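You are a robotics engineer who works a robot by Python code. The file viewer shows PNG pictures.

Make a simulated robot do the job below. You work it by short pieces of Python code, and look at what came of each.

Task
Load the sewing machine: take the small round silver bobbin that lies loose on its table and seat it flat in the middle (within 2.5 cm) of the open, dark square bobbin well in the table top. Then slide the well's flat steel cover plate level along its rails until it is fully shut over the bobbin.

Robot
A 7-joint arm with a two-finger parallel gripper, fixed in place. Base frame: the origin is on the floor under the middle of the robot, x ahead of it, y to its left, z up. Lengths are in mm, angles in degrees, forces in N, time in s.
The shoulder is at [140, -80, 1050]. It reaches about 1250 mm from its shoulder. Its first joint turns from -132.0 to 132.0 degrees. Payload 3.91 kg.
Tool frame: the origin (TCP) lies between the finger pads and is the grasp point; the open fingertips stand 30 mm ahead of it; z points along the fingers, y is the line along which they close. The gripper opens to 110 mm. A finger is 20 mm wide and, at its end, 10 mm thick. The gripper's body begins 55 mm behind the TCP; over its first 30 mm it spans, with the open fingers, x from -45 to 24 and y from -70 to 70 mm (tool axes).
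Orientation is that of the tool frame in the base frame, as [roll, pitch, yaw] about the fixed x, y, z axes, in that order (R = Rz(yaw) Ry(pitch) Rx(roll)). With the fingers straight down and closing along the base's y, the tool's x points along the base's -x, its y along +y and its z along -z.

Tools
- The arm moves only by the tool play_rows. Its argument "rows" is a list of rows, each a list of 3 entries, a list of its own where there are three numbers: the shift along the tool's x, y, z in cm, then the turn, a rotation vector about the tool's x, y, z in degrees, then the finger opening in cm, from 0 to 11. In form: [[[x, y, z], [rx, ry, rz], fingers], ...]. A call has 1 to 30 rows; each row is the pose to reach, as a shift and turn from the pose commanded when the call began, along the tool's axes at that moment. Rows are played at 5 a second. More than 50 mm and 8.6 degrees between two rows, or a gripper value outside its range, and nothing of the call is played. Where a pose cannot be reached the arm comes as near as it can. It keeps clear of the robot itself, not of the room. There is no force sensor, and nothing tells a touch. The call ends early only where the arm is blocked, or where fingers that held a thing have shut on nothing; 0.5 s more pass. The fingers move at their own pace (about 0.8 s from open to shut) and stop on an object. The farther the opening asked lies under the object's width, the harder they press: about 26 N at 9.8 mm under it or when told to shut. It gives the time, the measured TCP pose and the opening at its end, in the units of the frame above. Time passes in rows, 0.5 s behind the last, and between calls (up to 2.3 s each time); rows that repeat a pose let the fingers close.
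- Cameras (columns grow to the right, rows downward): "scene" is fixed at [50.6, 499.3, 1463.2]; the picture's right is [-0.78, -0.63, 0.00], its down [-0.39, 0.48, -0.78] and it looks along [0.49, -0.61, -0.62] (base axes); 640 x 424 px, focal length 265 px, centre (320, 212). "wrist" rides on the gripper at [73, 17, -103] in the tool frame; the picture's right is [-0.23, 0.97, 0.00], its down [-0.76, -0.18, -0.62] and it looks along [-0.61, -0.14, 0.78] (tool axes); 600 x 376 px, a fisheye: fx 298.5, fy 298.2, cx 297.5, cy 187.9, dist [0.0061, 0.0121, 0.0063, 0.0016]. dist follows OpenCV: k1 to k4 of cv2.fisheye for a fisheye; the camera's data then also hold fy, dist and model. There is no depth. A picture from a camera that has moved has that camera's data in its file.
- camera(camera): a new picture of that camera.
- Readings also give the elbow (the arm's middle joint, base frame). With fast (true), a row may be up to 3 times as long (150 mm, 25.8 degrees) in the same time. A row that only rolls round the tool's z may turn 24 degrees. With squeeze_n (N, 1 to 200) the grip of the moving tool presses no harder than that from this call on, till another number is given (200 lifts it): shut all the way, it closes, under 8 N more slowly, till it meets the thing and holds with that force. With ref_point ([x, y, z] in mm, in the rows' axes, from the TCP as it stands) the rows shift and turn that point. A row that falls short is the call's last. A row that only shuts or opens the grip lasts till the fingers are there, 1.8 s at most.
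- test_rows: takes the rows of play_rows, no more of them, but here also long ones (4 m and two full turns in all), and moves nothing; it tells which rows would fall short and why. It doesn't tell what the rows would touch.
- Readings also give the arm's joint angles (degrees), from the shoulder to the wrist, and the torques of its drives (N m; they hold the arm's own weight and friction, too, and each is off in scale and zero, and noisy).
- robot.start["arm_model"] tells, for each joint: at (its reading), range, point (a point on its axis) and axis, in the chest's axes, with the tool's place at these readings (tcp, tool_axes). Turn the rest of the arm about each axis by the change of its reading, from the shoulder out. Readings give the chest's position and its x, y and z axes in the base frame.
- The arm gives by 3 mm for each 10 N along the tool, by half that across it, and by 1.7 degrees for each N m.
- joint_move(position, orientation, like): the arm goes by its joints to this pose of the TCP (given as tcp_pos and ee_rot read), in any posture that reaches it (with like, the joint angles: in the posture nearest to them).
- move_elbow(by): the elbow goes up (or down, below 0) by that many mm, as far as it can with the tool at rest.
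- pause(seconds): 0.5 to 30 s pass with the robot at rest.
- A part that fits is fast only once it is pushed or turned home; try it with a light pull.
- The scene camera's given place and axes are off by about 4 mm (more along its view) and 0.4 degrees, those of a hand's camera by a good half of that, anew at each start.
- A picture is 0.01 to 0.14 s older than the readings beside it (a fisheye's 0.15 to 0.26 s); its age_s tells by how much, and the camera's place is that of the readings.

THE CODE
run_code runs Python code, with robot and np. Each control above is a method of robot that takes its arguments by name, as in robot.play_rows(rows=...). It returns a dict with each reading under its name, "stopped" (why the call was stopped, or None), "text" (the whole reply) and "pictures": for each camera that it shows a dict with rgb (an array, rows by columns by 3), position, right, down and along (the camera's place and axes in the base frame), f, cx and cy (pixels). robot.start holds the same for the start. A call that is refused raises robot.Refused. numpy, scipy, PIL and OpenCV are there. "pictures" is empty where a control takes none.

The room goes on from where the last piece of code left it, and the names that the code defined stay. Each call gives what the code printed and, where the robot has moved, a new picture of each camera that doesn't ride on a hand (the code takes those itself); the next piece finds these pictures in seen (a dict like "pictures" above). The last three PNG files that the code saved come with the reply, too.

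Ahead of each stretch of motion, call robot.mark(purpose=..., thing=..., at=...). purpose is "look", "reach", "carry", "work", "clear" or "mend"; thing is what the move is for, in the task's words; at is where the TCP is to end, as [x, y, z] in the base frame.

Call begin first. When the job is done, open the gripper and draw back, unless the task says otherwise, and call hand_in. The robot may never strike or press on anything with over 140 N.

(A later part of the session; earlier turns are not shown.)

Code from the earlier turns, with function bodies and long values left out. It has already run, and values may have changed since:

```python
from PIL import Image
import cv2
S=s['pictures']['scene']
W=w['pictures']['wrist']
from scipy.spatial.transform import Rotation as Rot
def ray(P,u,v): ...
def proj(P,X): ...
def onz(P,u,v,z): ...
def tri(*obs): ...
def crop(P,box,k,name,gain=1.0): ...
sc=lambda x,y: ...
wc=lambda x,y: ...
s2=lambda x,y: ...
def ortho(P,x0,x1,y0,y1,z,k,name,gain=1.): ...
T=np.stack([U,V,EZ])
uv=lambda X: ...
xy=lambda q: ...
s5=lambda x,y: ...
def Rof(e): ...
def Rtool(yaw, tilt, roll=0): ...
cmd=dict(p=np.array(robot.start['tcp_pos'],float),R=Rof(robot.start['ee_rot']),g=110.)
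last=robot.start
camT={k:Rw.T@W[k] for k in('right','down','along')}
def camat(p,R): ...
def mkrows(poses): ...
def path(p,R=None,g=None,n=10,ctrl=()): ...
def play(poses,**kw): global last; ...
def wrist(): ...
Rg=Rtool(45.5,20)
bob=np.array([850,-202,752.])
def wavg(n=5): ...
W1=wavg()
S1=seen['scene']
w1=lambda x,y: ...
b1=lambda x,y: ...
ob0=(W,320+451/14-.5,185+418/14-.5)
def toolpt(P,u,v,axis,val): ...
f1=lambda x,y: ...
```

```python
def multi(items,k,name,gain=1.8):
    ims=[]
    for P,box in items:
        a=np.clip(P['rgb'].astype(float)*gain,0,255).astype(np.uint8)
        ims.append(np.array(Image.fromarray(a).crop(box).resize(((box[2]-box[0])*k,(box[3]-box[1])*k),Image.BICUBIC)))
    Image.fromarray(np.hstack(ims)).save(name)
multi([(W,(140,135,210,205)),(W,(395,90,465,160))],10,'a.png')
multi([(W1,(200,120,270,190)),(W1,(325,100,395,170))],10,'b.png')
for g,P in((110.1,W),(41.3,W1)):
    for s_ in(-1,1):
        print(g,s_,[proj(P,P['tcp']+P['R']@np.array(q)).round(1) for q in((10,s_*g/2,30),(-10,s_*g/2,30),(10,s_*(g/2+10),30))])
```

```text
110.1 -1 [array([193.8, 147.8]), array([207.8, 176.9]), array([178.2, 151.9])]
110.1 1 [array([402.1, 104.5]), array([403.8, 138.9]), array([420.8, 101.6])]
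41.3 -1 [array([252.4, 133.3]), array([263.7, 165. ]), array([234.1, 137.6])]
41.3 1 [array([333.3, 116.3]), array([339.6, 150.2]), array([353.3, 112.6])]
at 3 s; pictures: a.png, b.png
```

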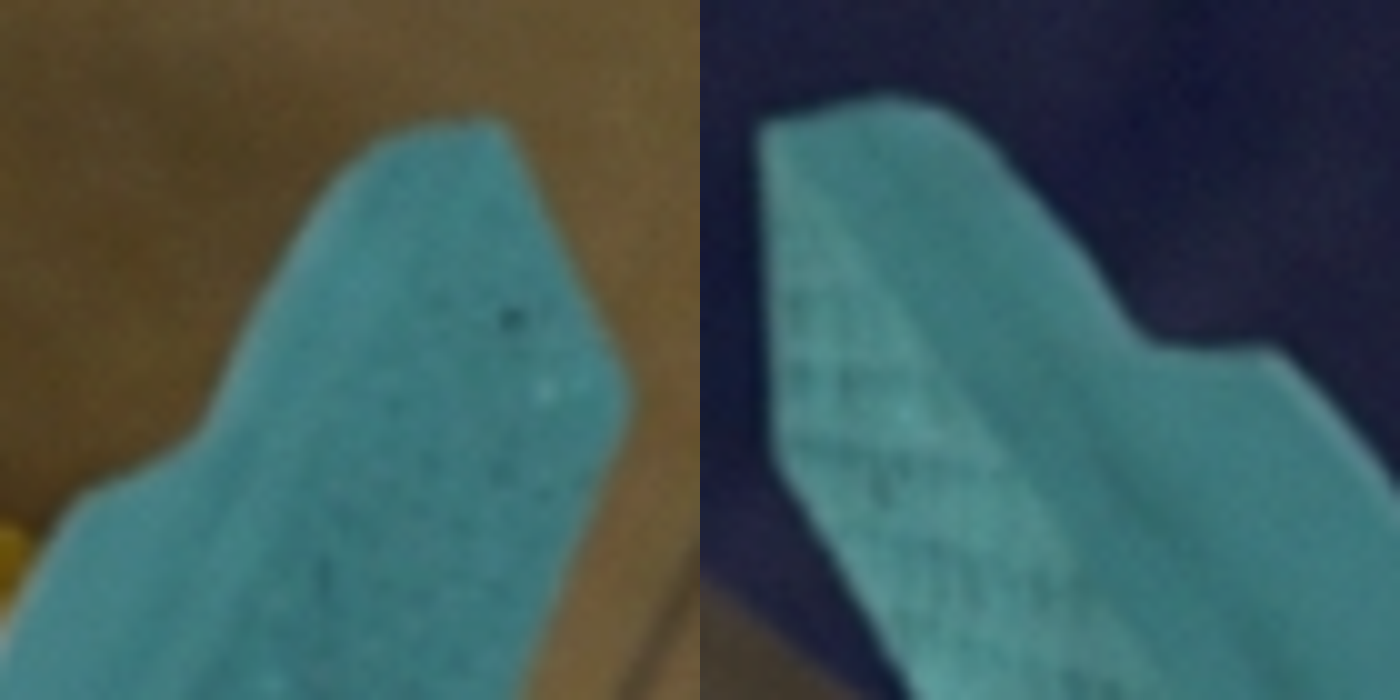

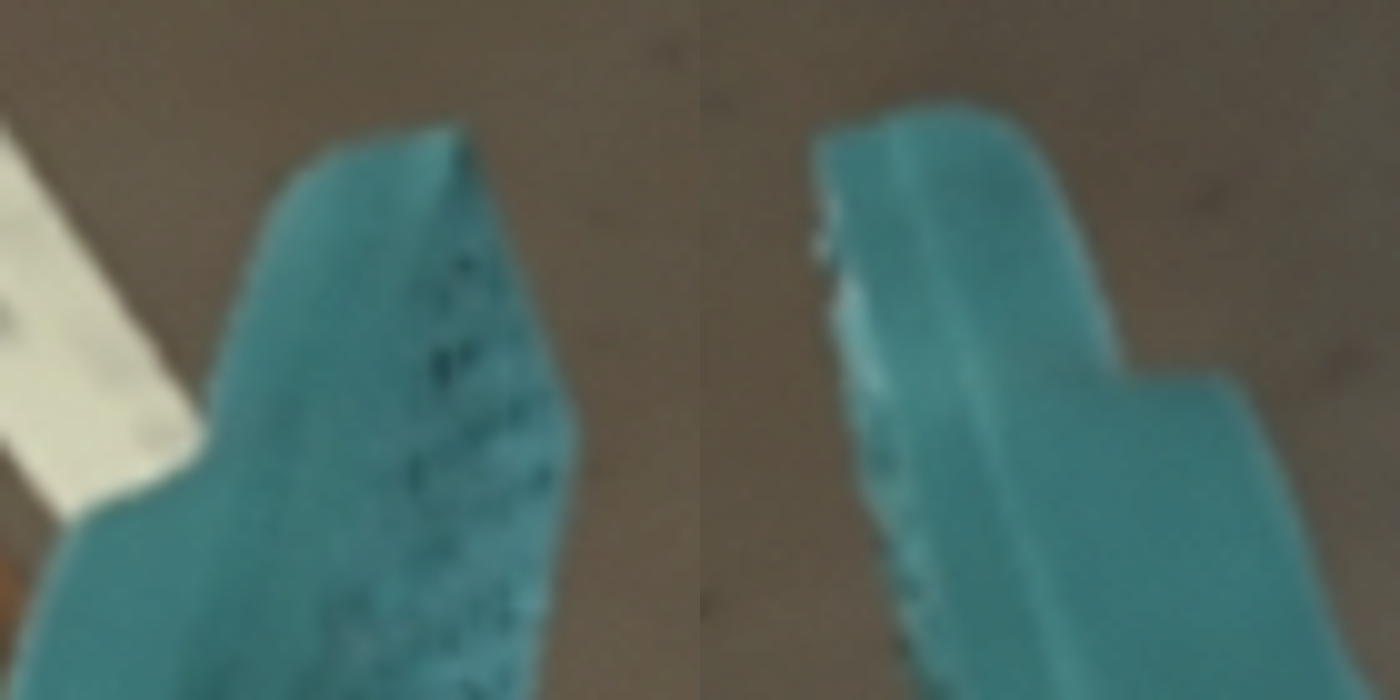

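```python
Ss=[robot.camera(camera='scene')['pictures']['scene'] for _ in range(6)]
S1=dict(Ss[0]); S1['rgb']=np.mean([q['rgb'] for q in Ss],0).round().astype(np.uint8)
a=S1['rgb'][145:230,165:250].astype(float); a=np.clip((a-50)*3,0,255).astype(np.uint8)
Image.fromarray(a).resize((1020,1020),Image.BICUBIC).save('s.png')
def onuv(P,u,v,axis,val):
    o,d=ray(P,u,v); o=uv(o); d=uv(d); return o+d*(val-o[axis])/d[axis]
w5=lambda x,y:(W,480+x/5-.5,150+y/5-.5)
for n,q in dict(facecorner=(375,495),screw1=(364,527),screw2=(582,908),edgetop=(598,890),bedcorner=(347,185)).items():
    print(n,[onuv(*w5(*q),0,u).round() for u in (715,725,735,745)])
```

```text
facecorner [array([ 715., -573.,  863.]), array([ 725., -574.,  859.]), array([ 735., -575.,  854.]), array([ 745., -576.,  850.])]
screw1 [array([ 715., -582.,  869.]), array([ 725., -583.,  865.]), array([ 735., -584.,  861.]), array([ 745., -585.,  857.])]
screw2 [array([ 715., -583., 1003.]), array([ 725., -584., 1002.]), array([ 735., -585., 1001.]), array([ 745., -586.,  999.])]
edgetop [array([ 715., -577., 1002.]), array([ 725., -578., 1000.]), array([ 735., -578.,  999.]), array([ 745., -579.,  997.])]
bedcorner [array([ 715., -519.,  768.]), array([ 725., -518.,  762.]), array([ 735., -518.,  756.]), array([ 745., -517.,  750.])]
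at 3 s; pictures: s.png
```

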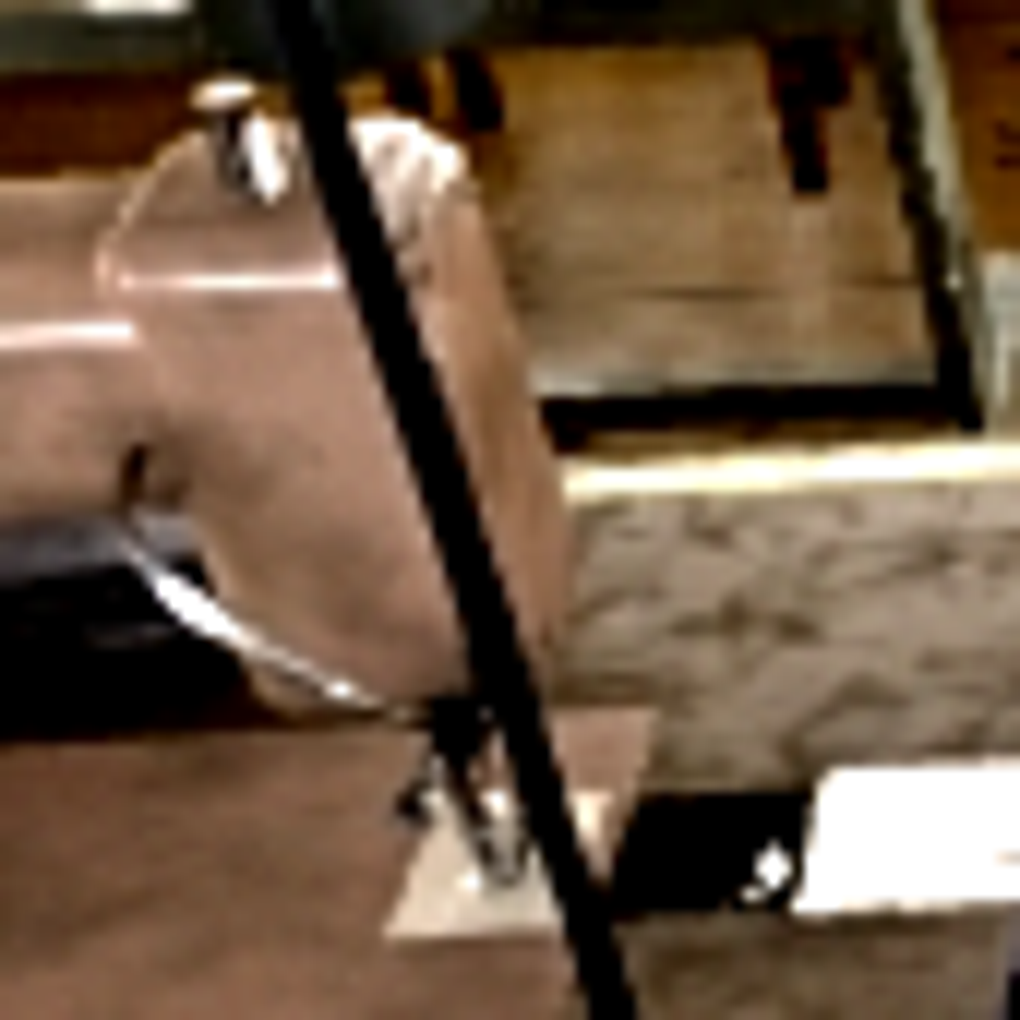

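```python
s12=lambda x,y:(S,165+x/12-.5,145+y/12-.5)
for n,q in dict(fartop=(475,190),farbot=(578,545)).items():
    print(n,[onuv(*s12(*q),1,v).round() for v in (-630,-640,-650)])
X,e=tri(s12(422,270),w5(582,908)); print(uv(X),e)
X,e=tri(s12(545,640),w5(364,527)); print(uv(X),e)
print(uv(onz(*s12(660,708),752)), uv(onz(*w5(347,185),752)))
```

```text
fartop [array([ 721., -630.,  999.]), array([ 724., -640.,  994.]), array([ 728., -650.,  989.])]
farbot [array([ 722., -630.,  866.]), array([ 725., -640.,  860.]), array([ 729., -650.,  854.])]
[ 726.16 -582.86  999.7 ] [2.4, 2.4]
[ 724.54 -581.93  863.3 ] [1.9, 1.9]
[ 732.23 -693.59  752.  ] [ 741.39 -517.62  752.  ]
at 3 s; pictures: none, as the robot has not moved
```

```python
tipc=xy([452+1.5+3.5,-744,752+5])
pg=tipc-30*Rg[:,2]-xy([1.1,-0.5,-0.8])
print(pg)
robot.mark(purpose='reach',thing='bobbin',at=pg.tolist())
play(path(pg-20*Rg[:,2],Rg,38,6))
W2=wavg()
crop(W2,(0,0,600,376),2,'w.png',1.4)
crop(W2,(240,90,350,180),10,'w2.png',1.6)
```

```text
[ 842.65 -203.27  785.99]
t: 4.5
tcp_pos: [836.5, -207.9, 805.1]
ee_rot: [-179.8, 19.6, -134.3]
gripper_width: 38.3
joint angles: [33.6, 45.2, 23.4, 109.5, 3.4, 18.5, -66.7]
joint torques: [-0.59, -34.07, 6.18, -9.77, -0.01, -0.18, -0.06]
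elbow: [497.7, -292.3, 1401.9]
joints allow a turn about the tool's z of: [290.0, -160.0]
chest position: [139.9, -0.5, 1049.7]
chest axes: [[1.0, 0.0002, -0.0001], [-0.0002, 1.0, 0.0001], [0.0001, -0.0001, 1.0]]
cmd [ 837.86 -208.15  804.78] err(uvz) [-0.77  1.15  0.32] rot err [ 0.13  0.4  -0.19]
at 5 s; pictures: scene, w.png, w2.png
```

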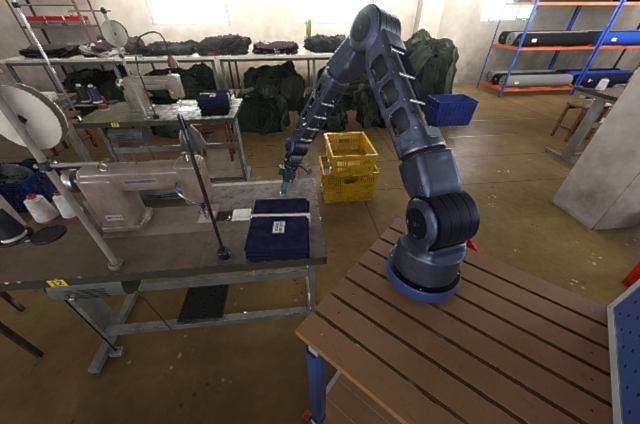

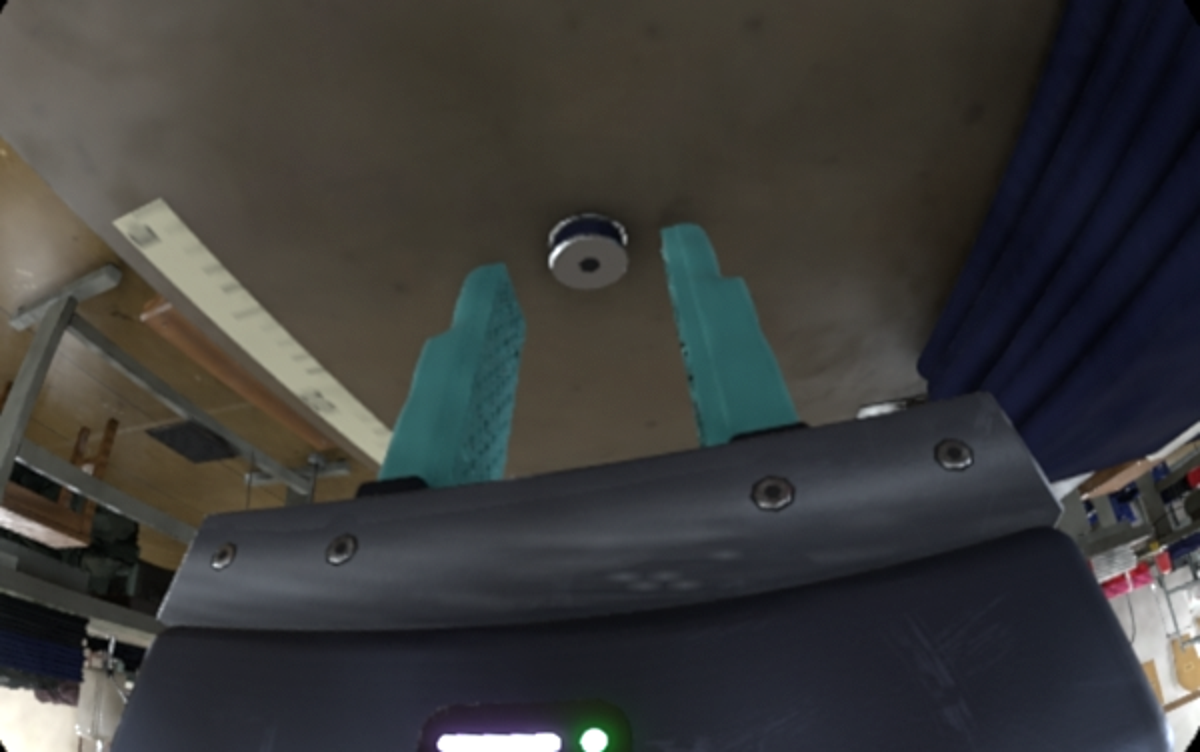

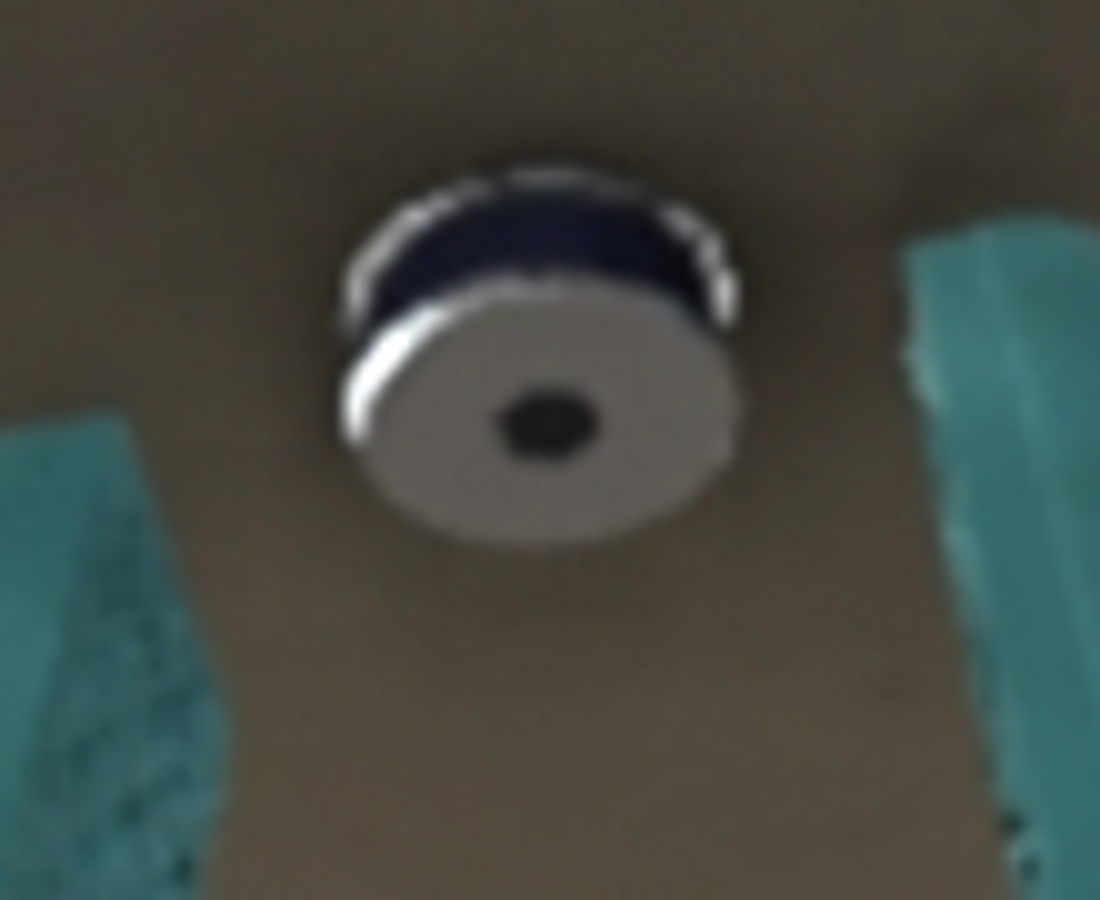

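```python
b2=lambda x,y:(W2,240+x/10-.5,90+y/10-.5)
print(tri(b1(441,489),b2(547,424)),tri(ob0,b1(441,489),b2(547,424)))
print('tips',toolpt(*b2(122,408),2,30),toolpt(*b2(235,730),2,30),toolpt(*b2(900,245),2,30))
multi([(W1,(120,50,170,100)),(W2,(45,88,95,138))],12,'a.png',1.3)
crop(S1,(270,170,320,205),20,'s.png',1.2)
```

```text
(array([ 844.7, -202. ,  768.4]), [0.1, 0.1]) (array([ 845.1, -201.6,  766.9]), [1.3, 0.5, 0.8])
tips [ 12.87 -20.92  30.  ] [ -7.16 -21.04  30.  ] [12.69 18.5  30.  ]
at 5 s; pictures: a.png, s.png
```

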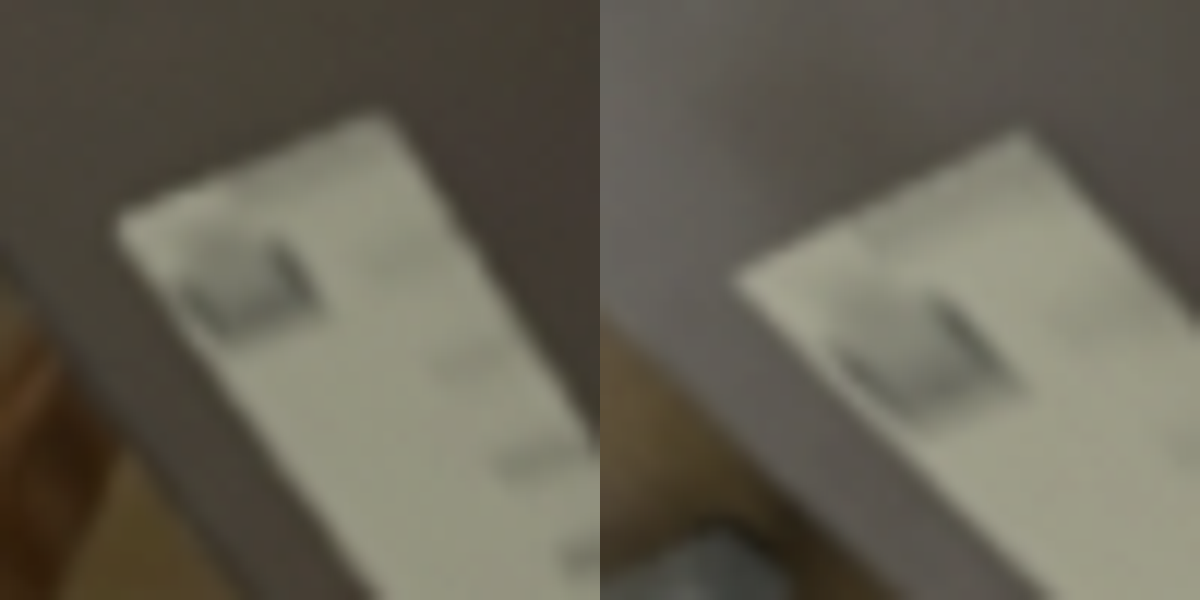

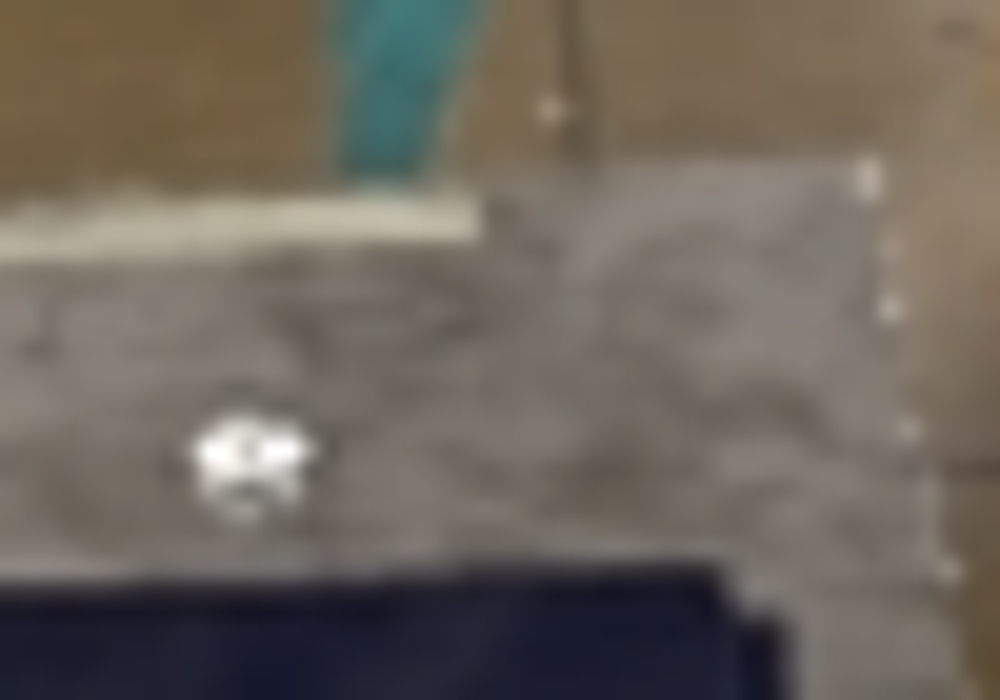

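```python
from scipy.optimize import least_squares
def camR(P):
    M=np.stack([P['right'],P['down'],P['along']],1); u_,_,vt=np.linalg.svd(M); return u_@vt
for P in (W,W1,W2):
    print(P['R'].T@(P['position']-P['tcp']), Rot.from_matrix(camR(camT).T@P['R'].T@camR(P)).as_rotvec(degrees=True))
cams=dict(S=S,W=W,W1=W1,W2=W2)
px=lambda o:(o[1],o[2])
pts={
 'bob':dict(W=px(ob0),W1=px(b1(441,489)),W2=px(b2(547,424)),S=(270+250/20-.5,170+448/20-.5)),
 'r1':dict(W1=(120+385/12-.5,50+103/12-.5),W2=(45+425/12-.5,88+121/12-.5),S=(270+483/20-.5,170+240/20-.5)),
 'r2':dict(W1=(120+110/12-.5,50+219/12-.5),W2=(45+126/12-.5,88+277/12-.5),S=(270+483/20-.5,170+196/20-.5)),
 'l1':dict(S=px(sc(807,547)),W=px(wc(1077,178))),'l2':dict(S=px(sc(873,545)),W=px(wc(1046,125))),
 'l3':dict(S=px(sc(866,618)),W=px(wc(1121,46))),'l4':dict(S=px(sc(792,620)),W=px(wc(1148,102))),
 'p2':dict(S=px(s2(738,220)),W1=px(w1(280,263))),'p1':dict(S=px(s2(525,235)),W1=px(w1(222,600))),
 'w4':dict(S=px(s2(310,372)),W1=px(w1(602,712))),
 'sc2':dict(S=px(s12(422,270)),W=px(w5(582,908))),'sc1':dict(S=px(s12(545,640)),W=px(w5(364,527))),
}
tipobs=[((10,-55,30),(140+50.3-.5,135+11.6-.5)),((-10,-55,30),(140+63.7-.5,135+39.5-.5)),((10,55,30),(395+5.7-.5,90+12.2-.5)),((-10,55,30),(395+7.3-.5,90+45.8-.5)),
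        ((10,-19.3,30),px(b2(122,408))),((-10,-19.3,30),px(b2(235,730))),((10,19.3,30),px(b2(900,245)))]
def adj(P,d):
    R=camR(P); Q=dict(P); Q['position']=np.array(P['position'])+R@d[:3]; R=R@Rot.from_rotvec(d[3:],degrees=True).as_matrix()
    Q['right'],Q['down'],Q['along']=R.T; return Q
PT=camat(np.zeros(3),np.eye(3)); PT['position']=np.array([73.2,17,-103.])
def bundle(planes=(),verbose=True):
    cn=list(cams); pn=list(pts)
    X0=[tri(*[(cams[c],*q) for c,q in pts[n].items()])[0] for n in pn]
    def unpack(x):
        m=x[:6]; C={}
        for i,c in enumerate(cn):
            d=x[6+6*i:12+6*i]; C[c]=adj(cams[c],d if c=='S' else d+m)
        return m,C,dict(zip(pn,x[6+6*len(cn):].reshape(-1,3)))
    def res(x):
        m,C,X=unpack(x); r=[m/np.array([2,2,3,.25,.25,.25])]
        for i,c in enumerate(cn): r.append(x[6+6*i:12+6*i]/(np.array([4,4,6,.4,.4,.4]) if c=='S' else np.array([.4,.4,.4,.1,.1,.1])))
        for n in pn:
            for c,q in pts[n].items(): r.append((proj(C[c],X[n])-q)/.45)
        Q=adj(PT,m)
        for p_,q in tipobs: r.append((proj(Q,p_)-q)/1.5)
        for pl in planes: r.append(np.array([X[n][2]-X[pl[0]][2] for n in pl[1:]])/.5)
        return np.concatenate(r)
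    o=least_squares(res,np.concatenate([np.zeros(6+6*len(cn)),np.ravel(X0)]),loss='soft_l1',f_scale=2)
    m,C,X=unpack(o.x); sd=np.sqrt(np.diag(np.linalg.inv(o.jac.T@o.jac)))[6+6*len(cn):].reshape(-1,3)
    if verbose:
        print('cost',o.cost,'mount',m,'scene',o.x[6:12])
        for n,s_ in zip(pn,sd): print(n,uv(X[n]),s_)
    return m,C,X
m,C,X=bundle(planes=[('r1','r2','w4'),('l1','l2','l3','l4')])
c=X['bob']; print('radius',[np.linalg.norm(onz(C['W2'],*px(b2(*q)),c[2])-c).round(1) for q in((743,415),(540,548),(560,292),(352,440))])
for h in (8,10,12,14): print(h,np.linalg.norm((onz(C['W2'],*px(b2(545,165)),c[2]-h)-c)[:2]))
```

```text
[  73.62   17.   -103.13] [-0.  0.  0.]
[  73.72   17.39 -102.81] [-0.1   0.07  0.03]
[  74.61   17.11 -102.53] [-0.1  -0.04  0.08]
cost 9.161624177552252 mount [ 0.9   0.24  1.5  -0.2   0.27  0.03] scene [-1.91 -1.91  2.77  0.26  0.04 -0.01]
bob [ 450.35 -742.7   768.24] [1.28 1.02 1.67]
r1 [ 392.15 -846.23  759.84] [1.47 0.84 1.46]
r2 [ 392.05 -868.83  759.93] [1.65 0.96 1.49]
l1 [ 476.58 -460.7   827.18] [1.24 1.75 1.77]
l2 [ 436.64 -457.54  827.43] [1.11 1.6  1.81]
l3 [ 442.16 -397.33  827.1 ] [1.12 1.91 1.8 ]
l4 [ 481.68 -399.87  826.81] [1.22 2.1  1.8 ]
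p2 [ 586.21 -644.04  759.72] [1.48 2.27 1.82]
p1 [ 663.17 -644.56  760.34] [1.76 2.43 1.74]
w4 [ 725.61 -573.91  759.8 ] [1.75 2.67 1.47]
sc2 [ 724.66 -582.46 1004.08] [2.65 2.29 1.38]
sc1 [ 722.16 -581.34  868.92] [2.67 2.31 1.81]
radius [np.float64(10.5), np.float64(10.1), np.float64(9.9), np.float64(10.3)]
8 11.335896664523512
10 9.528164792448568
12 7.727726986127002
14 5.941218172136941
at 5 s; pictures: none, as the robot has not moved
```

```python
tipc=xy([450.4+4.5,-742.7,764.2])
pg=tipc-30*Rg[:,2]-xy([-1.2,1.1,0.0])
robot.mark(purpose='reach',thing='bobbin',at=pg.tolist())
ps=path(pg,Rg,38,3)+[(pg,Rg,0.)]
play(ps,squeeze_n=18)
W3=wavg()
crop(W3,(220,90,370,200),8,'w2.png',1.6)
```

```text
t: 6.6
tcp_pos: [843.3, -203.9, 792.8]
ee_rot: [-179.8, 19.6, -134.3]
gripper_width: 19.4
joint angles: [32.6, 46.5, 22.9, 108.7, 3.3, 17.9, -66.3]
joint torques: [-0.62, -34.42, 4.85, -9.2, -0.05, -0.06, 0.03]
elbow: [505.6, -291.9, 1391.7]
joints allow a turn about the tool's z of: [290.0, -160.0]
chest position: [139.9, -0.4, 1049.7]
chest axes: [[1.0, 0.0002, -0.0001], [-0.0002, 1.0, 0.0001], [0.0001, -0.0001, 1.0]]
cmd [ 843.01 -203.34  792.39] err(uvz) [-0.19 -0.6   0.41] rot err [ 0.13  0.4  -0.19]
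at 7 s; pictures: scene, w2.png
```

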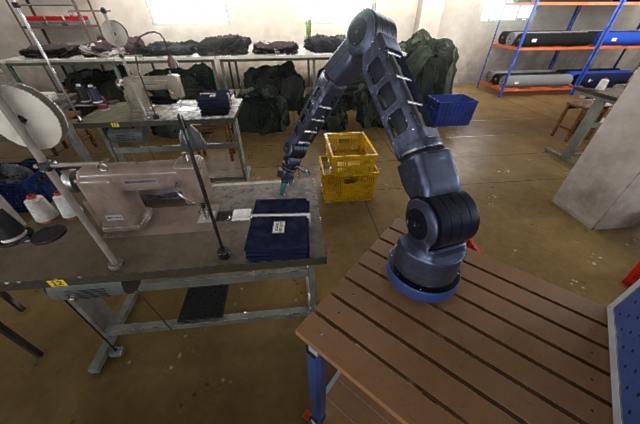

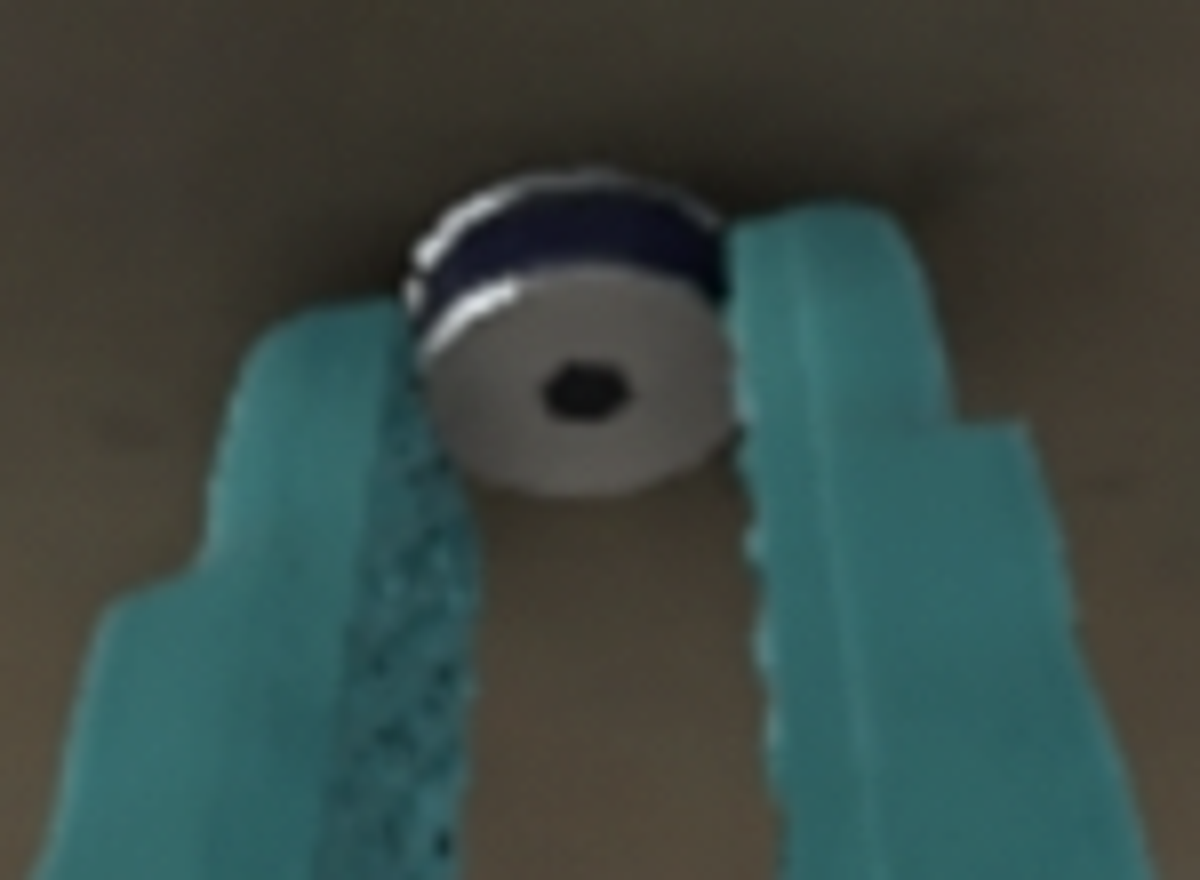

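```python
Q=adj(PT,m); o,d=ray(Q,220+588/8-.5,90+391/8-.5); print('bob top in tool',o+d*(0-o[1])/d[1], W3['R'].T@(onz(adj(W3,m),220+588/8-.5,90+391/8-.5,768.4)-W3['tcp']))
p_grasp=np.array(last['tcp_pos']); off=p_grasp-xy([450.4,-742.4,759.6])   # TCP relative to the bobbin's underside
ph=xy([684,-608,760+25])+off
robot.mark(purpose='carry',thing='bobbin',at=(xy([694.5,-608,745])+off).tolist())
ps=path(ph,Rg,0,13,ctrl=[cmd['p']+xy([0,0,85]),ph+xy([-60,-50,55])])
print(np.array([uv(p-off) for p,_,_ in ps]).round())
play(ps)
W4=wavg()
crop(W4,(0,0,600,376),2,'w.png',1.4)
crop(W4,(200,20,400,180),6,'w2.png',2.0)
```

```text
bob top in tool [ 3.05  0.   25.3 ] [ 3.36  1.32 24.7 ]
[[ 451. -742.  763.]
 [ 453. -741.  774.]
 [ 459. -737.  789.]
 [ 474. -730.  804.]
 [ 497. -719.  816.]
 [ 528. -703.  823.]
 [ 563. -684.  825.]
 [ 598. -664.  821.]
 [ 629. -646.  814.]
 [ 654. -630.  804.]
 [ 671. -618.  795.]
 [ 681. -611.  788.]
 [ 684. -608.  785.]]
t: 9.6
tcp_pos: [910.3, 55.8, 819.5]
ee_rot: [-179.9, 20.1, -134.5]
gripper_width: 19.4
joint angles: [5.1, 46.0, 16.1, 101.5, 4.5, 18.1, -44.9]
joint torques: [0.81, -35.01, 5.1, -10.52, -0.1, -0.25, -0.17]
elbow: [557.5, -105.4, 1393.0]
joints allow a turn about the tool's z of: [270.0, -180.0]
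chest position: [139.9, -0.4, 1049.7]
chest axes: [[1.0, 0.0002, -0.0001], [-0.0002, 1.0, 0.0], [0.0001, 0.0, 1.0]]
cmd [911.17  56.92 818.2 ] err(uvz) [-1.41 -0.16  1.3 ] rot err [ 0.1 -0.1  0. ]
at 10 s; pictures: scene, w.png, w2.png
```

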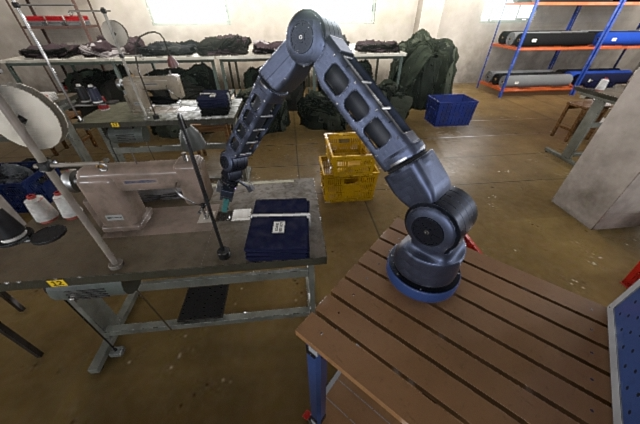

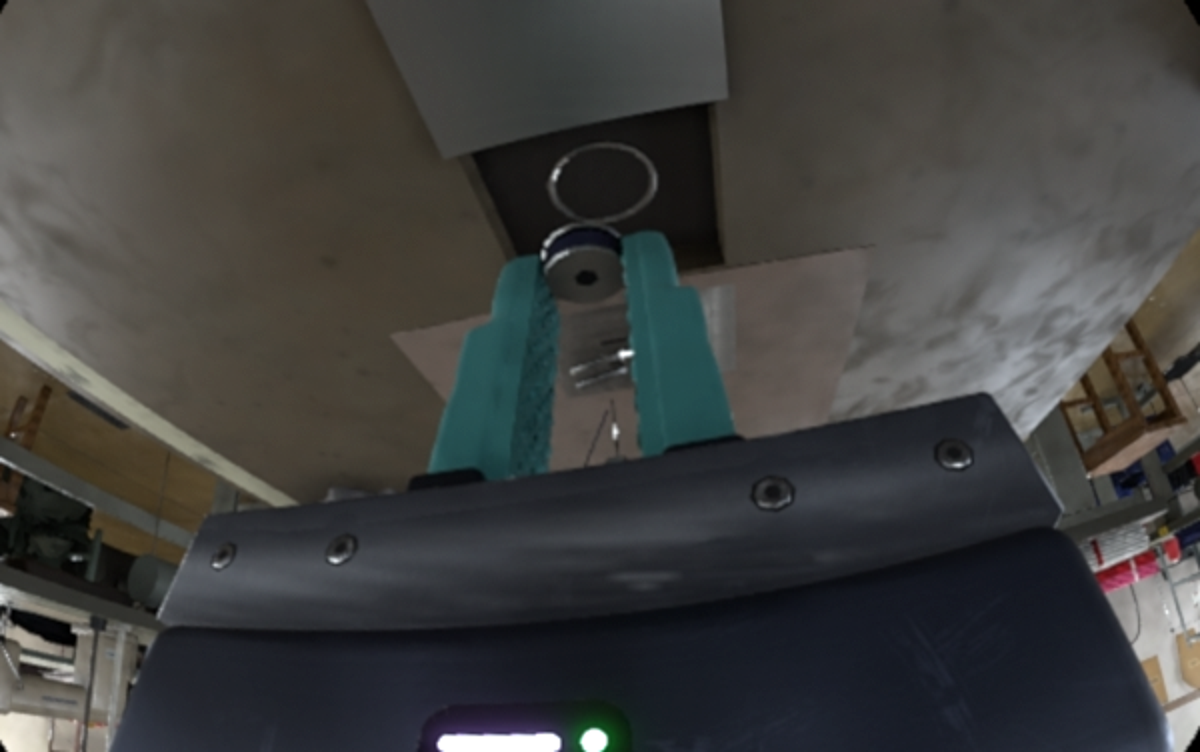

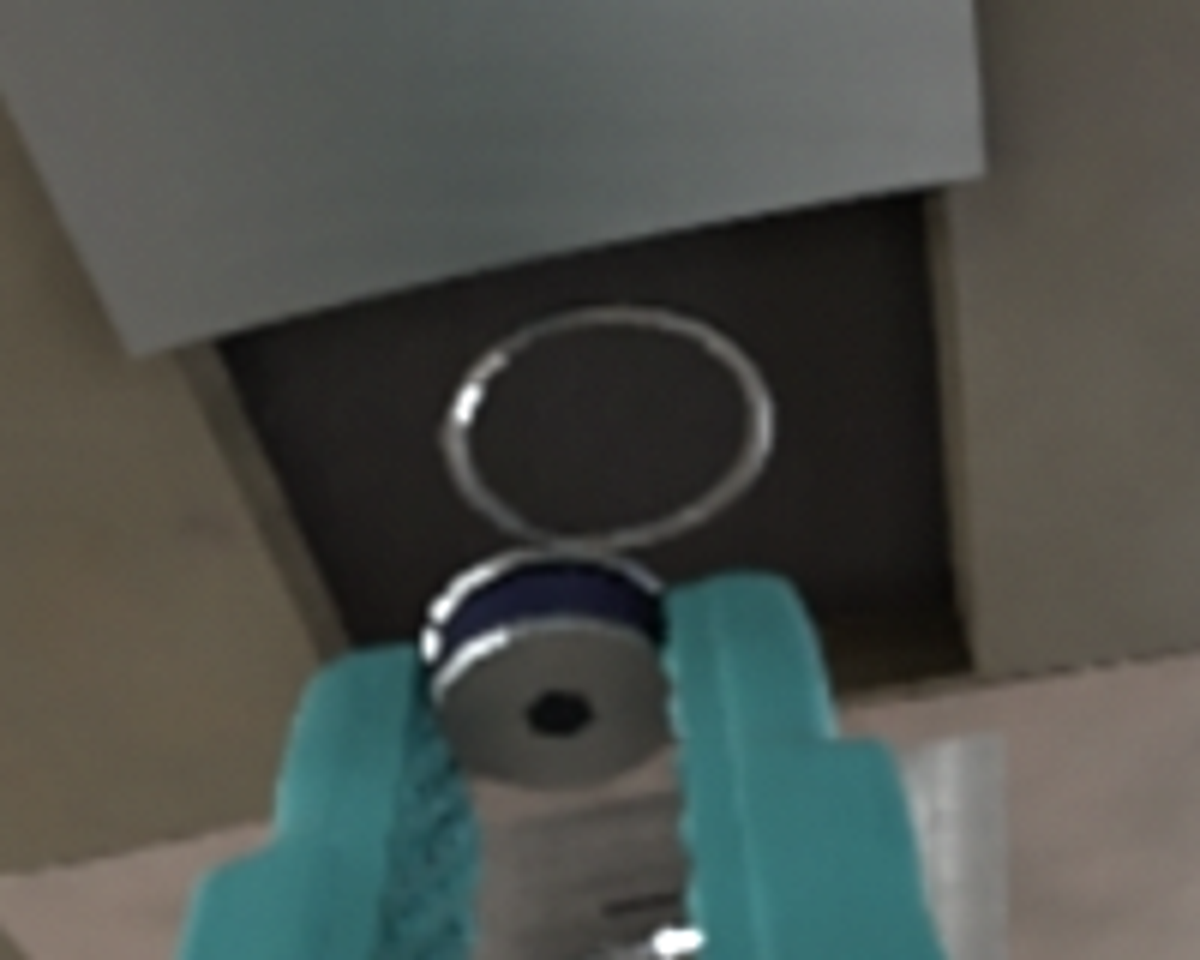

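```python
w4=lambda x,y:(W4,200+x/6-.5,20+y/6-.5)
cams['W4']=W4
pts['p1']['W4']=px(w4(133,357)); pts['w4']['W4']=px(w4(973,675))
pts['p4']=dict(W4=px(w4(986,175)),S=px(s2(497,372)))
pts['bedL']=dict(W4=(389/2-.5,335/2-.5),S=px(s12(660,708)))
pts['bedR']=dict(W4=(871/2-.5,247/2-.5),W=px(w5(347,185)))
m,C,X=bundle(planes=[('r1','r2','w4','bedL','bedR'),('l1','l2','l3','l4'),('p1','p2','p4')])
def fitc(q):
    q=np.array(q)[:,:2]; s=np.linalg.lstsq(np.c_[2*q,np.ones(len(q))],(q**2).sum(1),rcond=None)[0]; return s[:2],np.sqrt(s[2]+s[:2]@s[:2])
ring4=[(610,313),(700,335),(765,420),(730,490),(670,527),(585,545),(510,520),(455,440),(490,365)]
ring1=[(318,605),(345,636),(400,635),(465,607),(497,585),(520,550)]
for z in (738,742,746,750):
    c,r=fitc([uv(onz(C['W4'],*px(w4(*q)),z)) for q in ring4])
    print(z,c,round(r,1),np.array([np.linalg.norm(uv(onz(C['W1'],*px(w1(*q)),z))[:2]-c) for q in ring1]), 'floor corner W1',uv(onz(C['W1'],*px(w1(578,660)),z)), 'floor L,R', uv(onz(C['W4'],*px(w4(290,510)),z))[1].round(1),uv(onz(C['W4'],*px(w4(938,400)),z))[1].round(1))
zt=X['w4'][2]
print('rim',[uv(onz(C['W4'],*px(w4(*q)),zt)) for q in((175,350),(318,655),(945,190),(973,675),(845,700))])
def orthouv(P,u0,u1,v0,v1,z,k,gain=1.):
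    us=np.arange(u0,u1,1/k); vs=np.arange(v1,v0,-1/k); Uu,Vv=np.meshgrid(us,vs)
    q=proj(P,np.stack([Uu,Vv,0*Uu+z],-1)@T).astype(np.float32)
    return np.clip(cv2.remap(P['rgb'],q[...,0],q[...,1],cv2.INTER_CUBIC)*gain,0,255).astype(np.uint8)
Image.fromarray(np.vstack([orthouv(C['W4'],560,780,-660,-555,760,5,2.),orthouv(C['W1'],560,780,-660,-555,760,5,1.4)])).save('o.png')
crop(seen['scene'],(170,110,290,235),8,'s.png',1.5)
```

```text
cost 16.826433808990828 mount [ 0.33  0.24  1.78 -0.19  0.5  -0.1 ] scene [-1.4  -0.45 -2.94  0.25  0.   -0.09]
bob [ 451.18 -742.38  767.54] [1.16 0.86 1.51]
r1 [ 393.16 -846.39  759.26] [1.36 0.81 1.33]
r2 [ 393.17 -869.01  759.35] [1.53 0.92 1.38]
l1 [ 477.66 -459.61  825.38] [1.03 1.38 1.52]
l2 [ 437.43 -456.58  825.63] [0.95 1.31 1.57]
l3 [ 442.81 -395.93  825.3 ] [0.91 1.55 1.56]
l4 [ 482.61 -398.33  825.02] [0.99 1.68 1.56]
p2 [ 587.41 -642.3   759.02] [1.17 1.42 1.28]
p1 [ 664.34 -641.94  759.07] [1.06 0.79 1.24]
w4 [ 730.34 -569.74  759.25] [1.18 1.42 1.36]
sc2 [ 727.45 -581.36 1003.54] [2.13 1.75 1.18]
sc1 [ 724.8  -580.13  867.65] [2.12 1.73 1.58]
p4 [ 664.52 -565.22  759.07] [0.85 1.04 1.31]
bedL [ 732.33 -693.78  759.2 ] [2.02 0.97 1.41]
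bedR [ 733.77 -515.82  759.27] [1.04 1.8  1.39]
738 [ 704.04 -604.36] 16.7 [14.32 21.47 24.67 24.29 24.04 22.2 ] floor corner W1 [ 750.36 -563.25  738.  ] floor L,R -641.3 -567.9
742 [ 700.66 -604.03] 16.2 [14.59 18.15 19.81 19.01 19.19 18.87] floor corner W1 [ 742.07 -566.36  742.  ] floor L,R -640.0 -568.6
746 [ 697.27 -603.7 ] 15.8 [16.38 15.83 15.22 13.75 14.63 16.5 ] floor corner W1 [ 733.78 -569.47  746.  ] floor L,R -638.7 -569.2
750 [ 693.89 -603.37] 15.4 [19.27 14.99 11.27  8.55 10.75 15.52] floor corner W1 [ 725.49 -572.58  750.  ] floor L,R -637.4 -569.8
rim [array([ 664.61, -637.9 ,  759.25]), array([ 707.18, -638.38,  759.25]), array([ 665.32, -568.96,  759.25]), array([ 730.67, -569.64,  759.25]), array([ 731.1 , -584.44,  759.25])]
at 10 s; pictures: o.png, s.png
```

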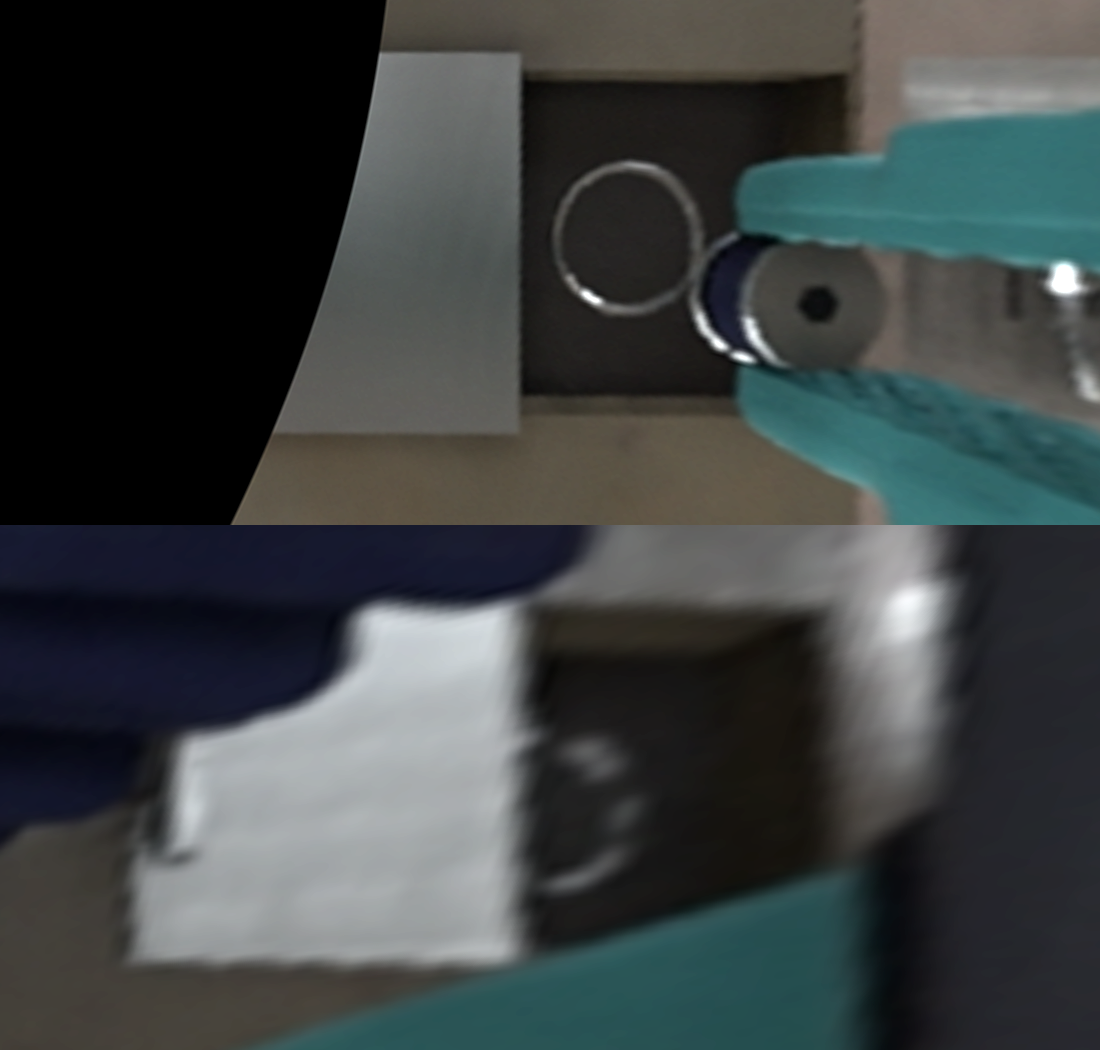

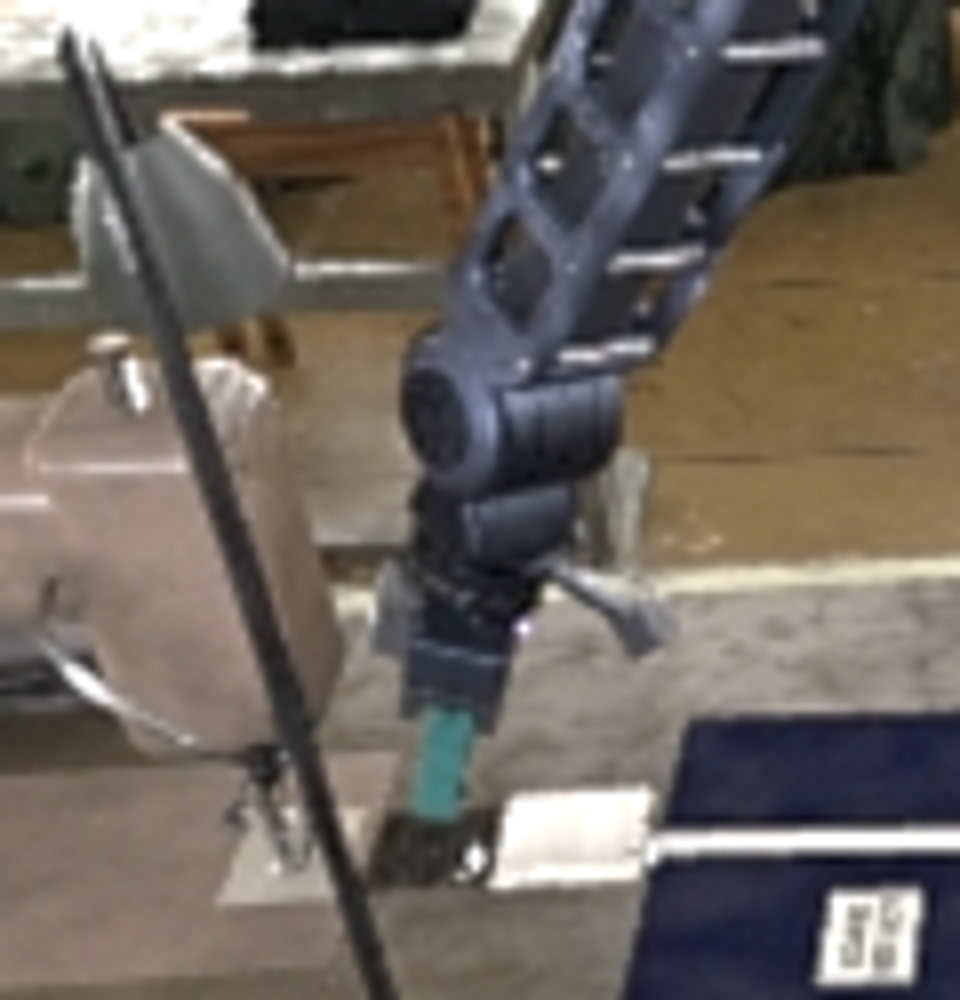

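```python
pp=xy([697,-603.7,754.2])-Rg@np.array([3.2,0,25.])-xy([-0.9,-0.3,0.9])
robot.mark(purpose='carry',thing='bobbin',at=pp.tolist())
play(path(pp,Rg,0,7,ctrl=[pp+xy([-2,0,20]),pp+xy([0,0,6])]))
W5=wavg()
crop(W5,(190,50,400,220),6,'w2.png',2.2)
```

```text
t: 11.2
tcp_pos: [916.5, 70.5, 780.1]
ee_rot: [-179.8, 20.4, -134.3]
gripper_width: 19.4
joint angles: [3.5, 49.6, 15.5, 100.2, 4.1, 15.6, -44.3]
joint torques: [-0.58, -31.6, 3.65, -8.16, -0.35, 0.05, 0.0]
elbow: [579.3, -94.7, 1367.2]
joints allow a turn about the tool's z of: [270.0, -190.0]
chest position: [139.7, -0.4, 1049.7]
chest axes: [[1.0, 0.0002, 0.0001], [-0.0002, 1.0, 0.0], [-0.0001, 0.0, 1.0]]
cmd [915.65  70.89 777.89] err(uvz) [ 0.31 -0.88  2.21] rot err [ 0.13 -0.4  -0.19]
at 11 s; pictures: scene, w2.png
```

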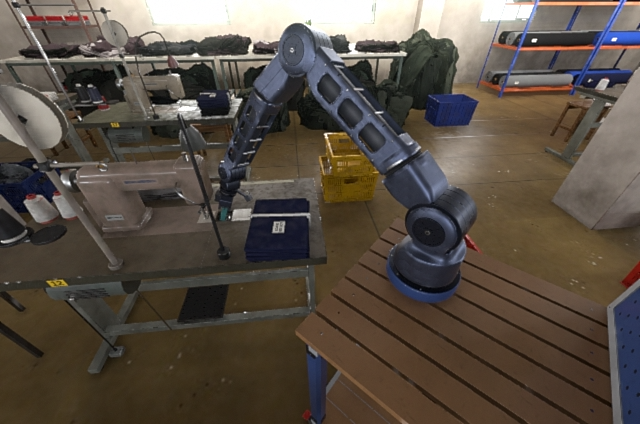

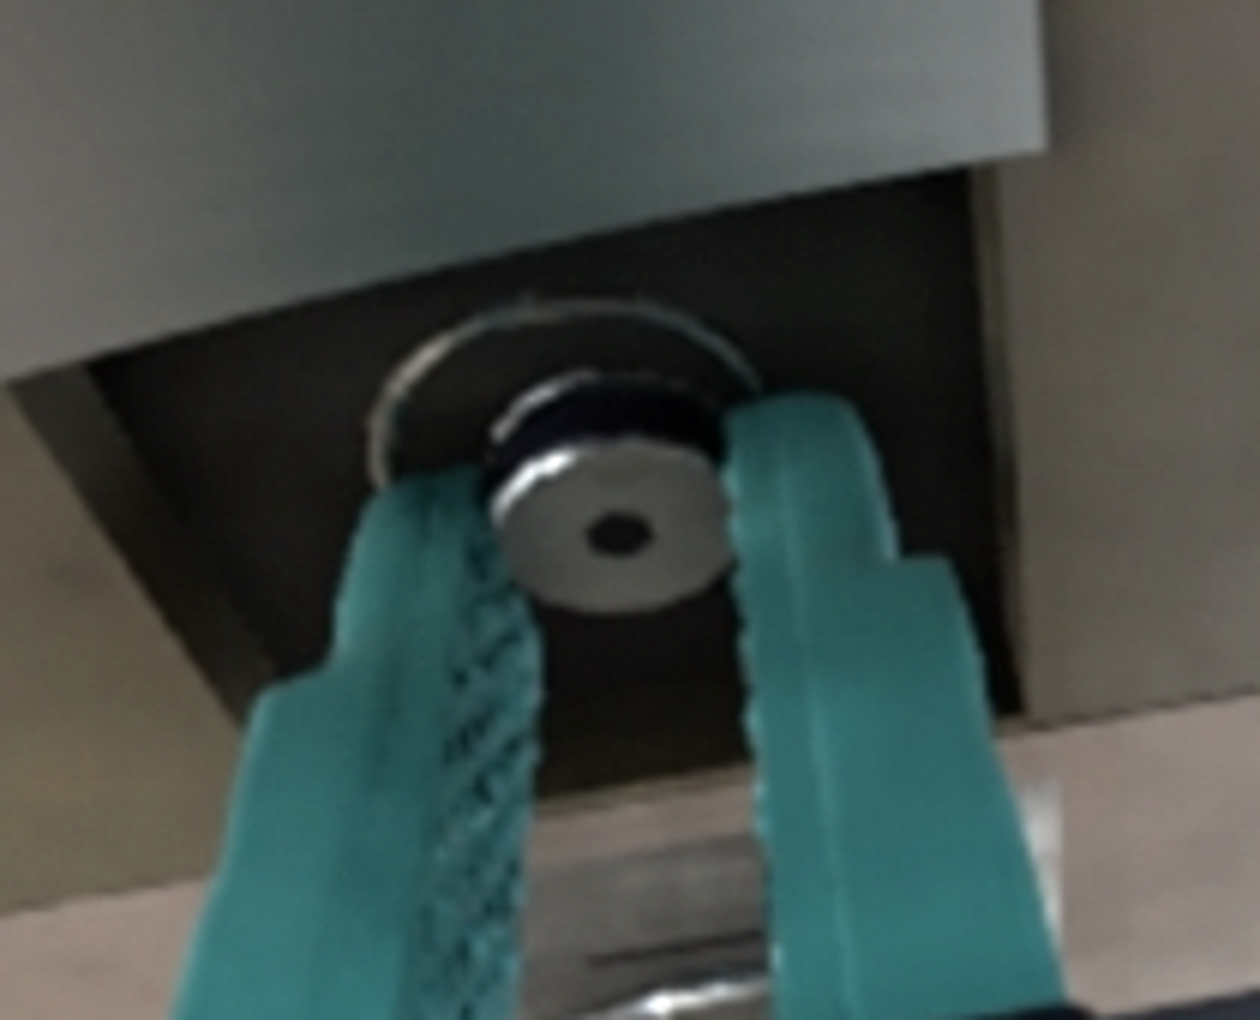

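```python
crop(W2,(420,185,475,215),22,'a.png',1.5)
crop(W1,(400,140,455,175),22,'b.png',1.2)
Ss=[robot.camera(camera='scene')['pictures']['scene'] for _ in range(6)]
S5=dict(Ss[0]); S5['rgb']=np.mean([q['rgb'] for q in Ss],0).round().astype(np.uint8)
a=S5['rgb'][200:228,225:262].astype(float); a=np.clip((a-120)*1.9,0,255).astype(np.uint8)
Image.fromarray(a).resize((37*28,28*28),Image.BICUBIC).save('s.png')
```

```text
at 11 s; pictures: a.png, b.png, s.png
```

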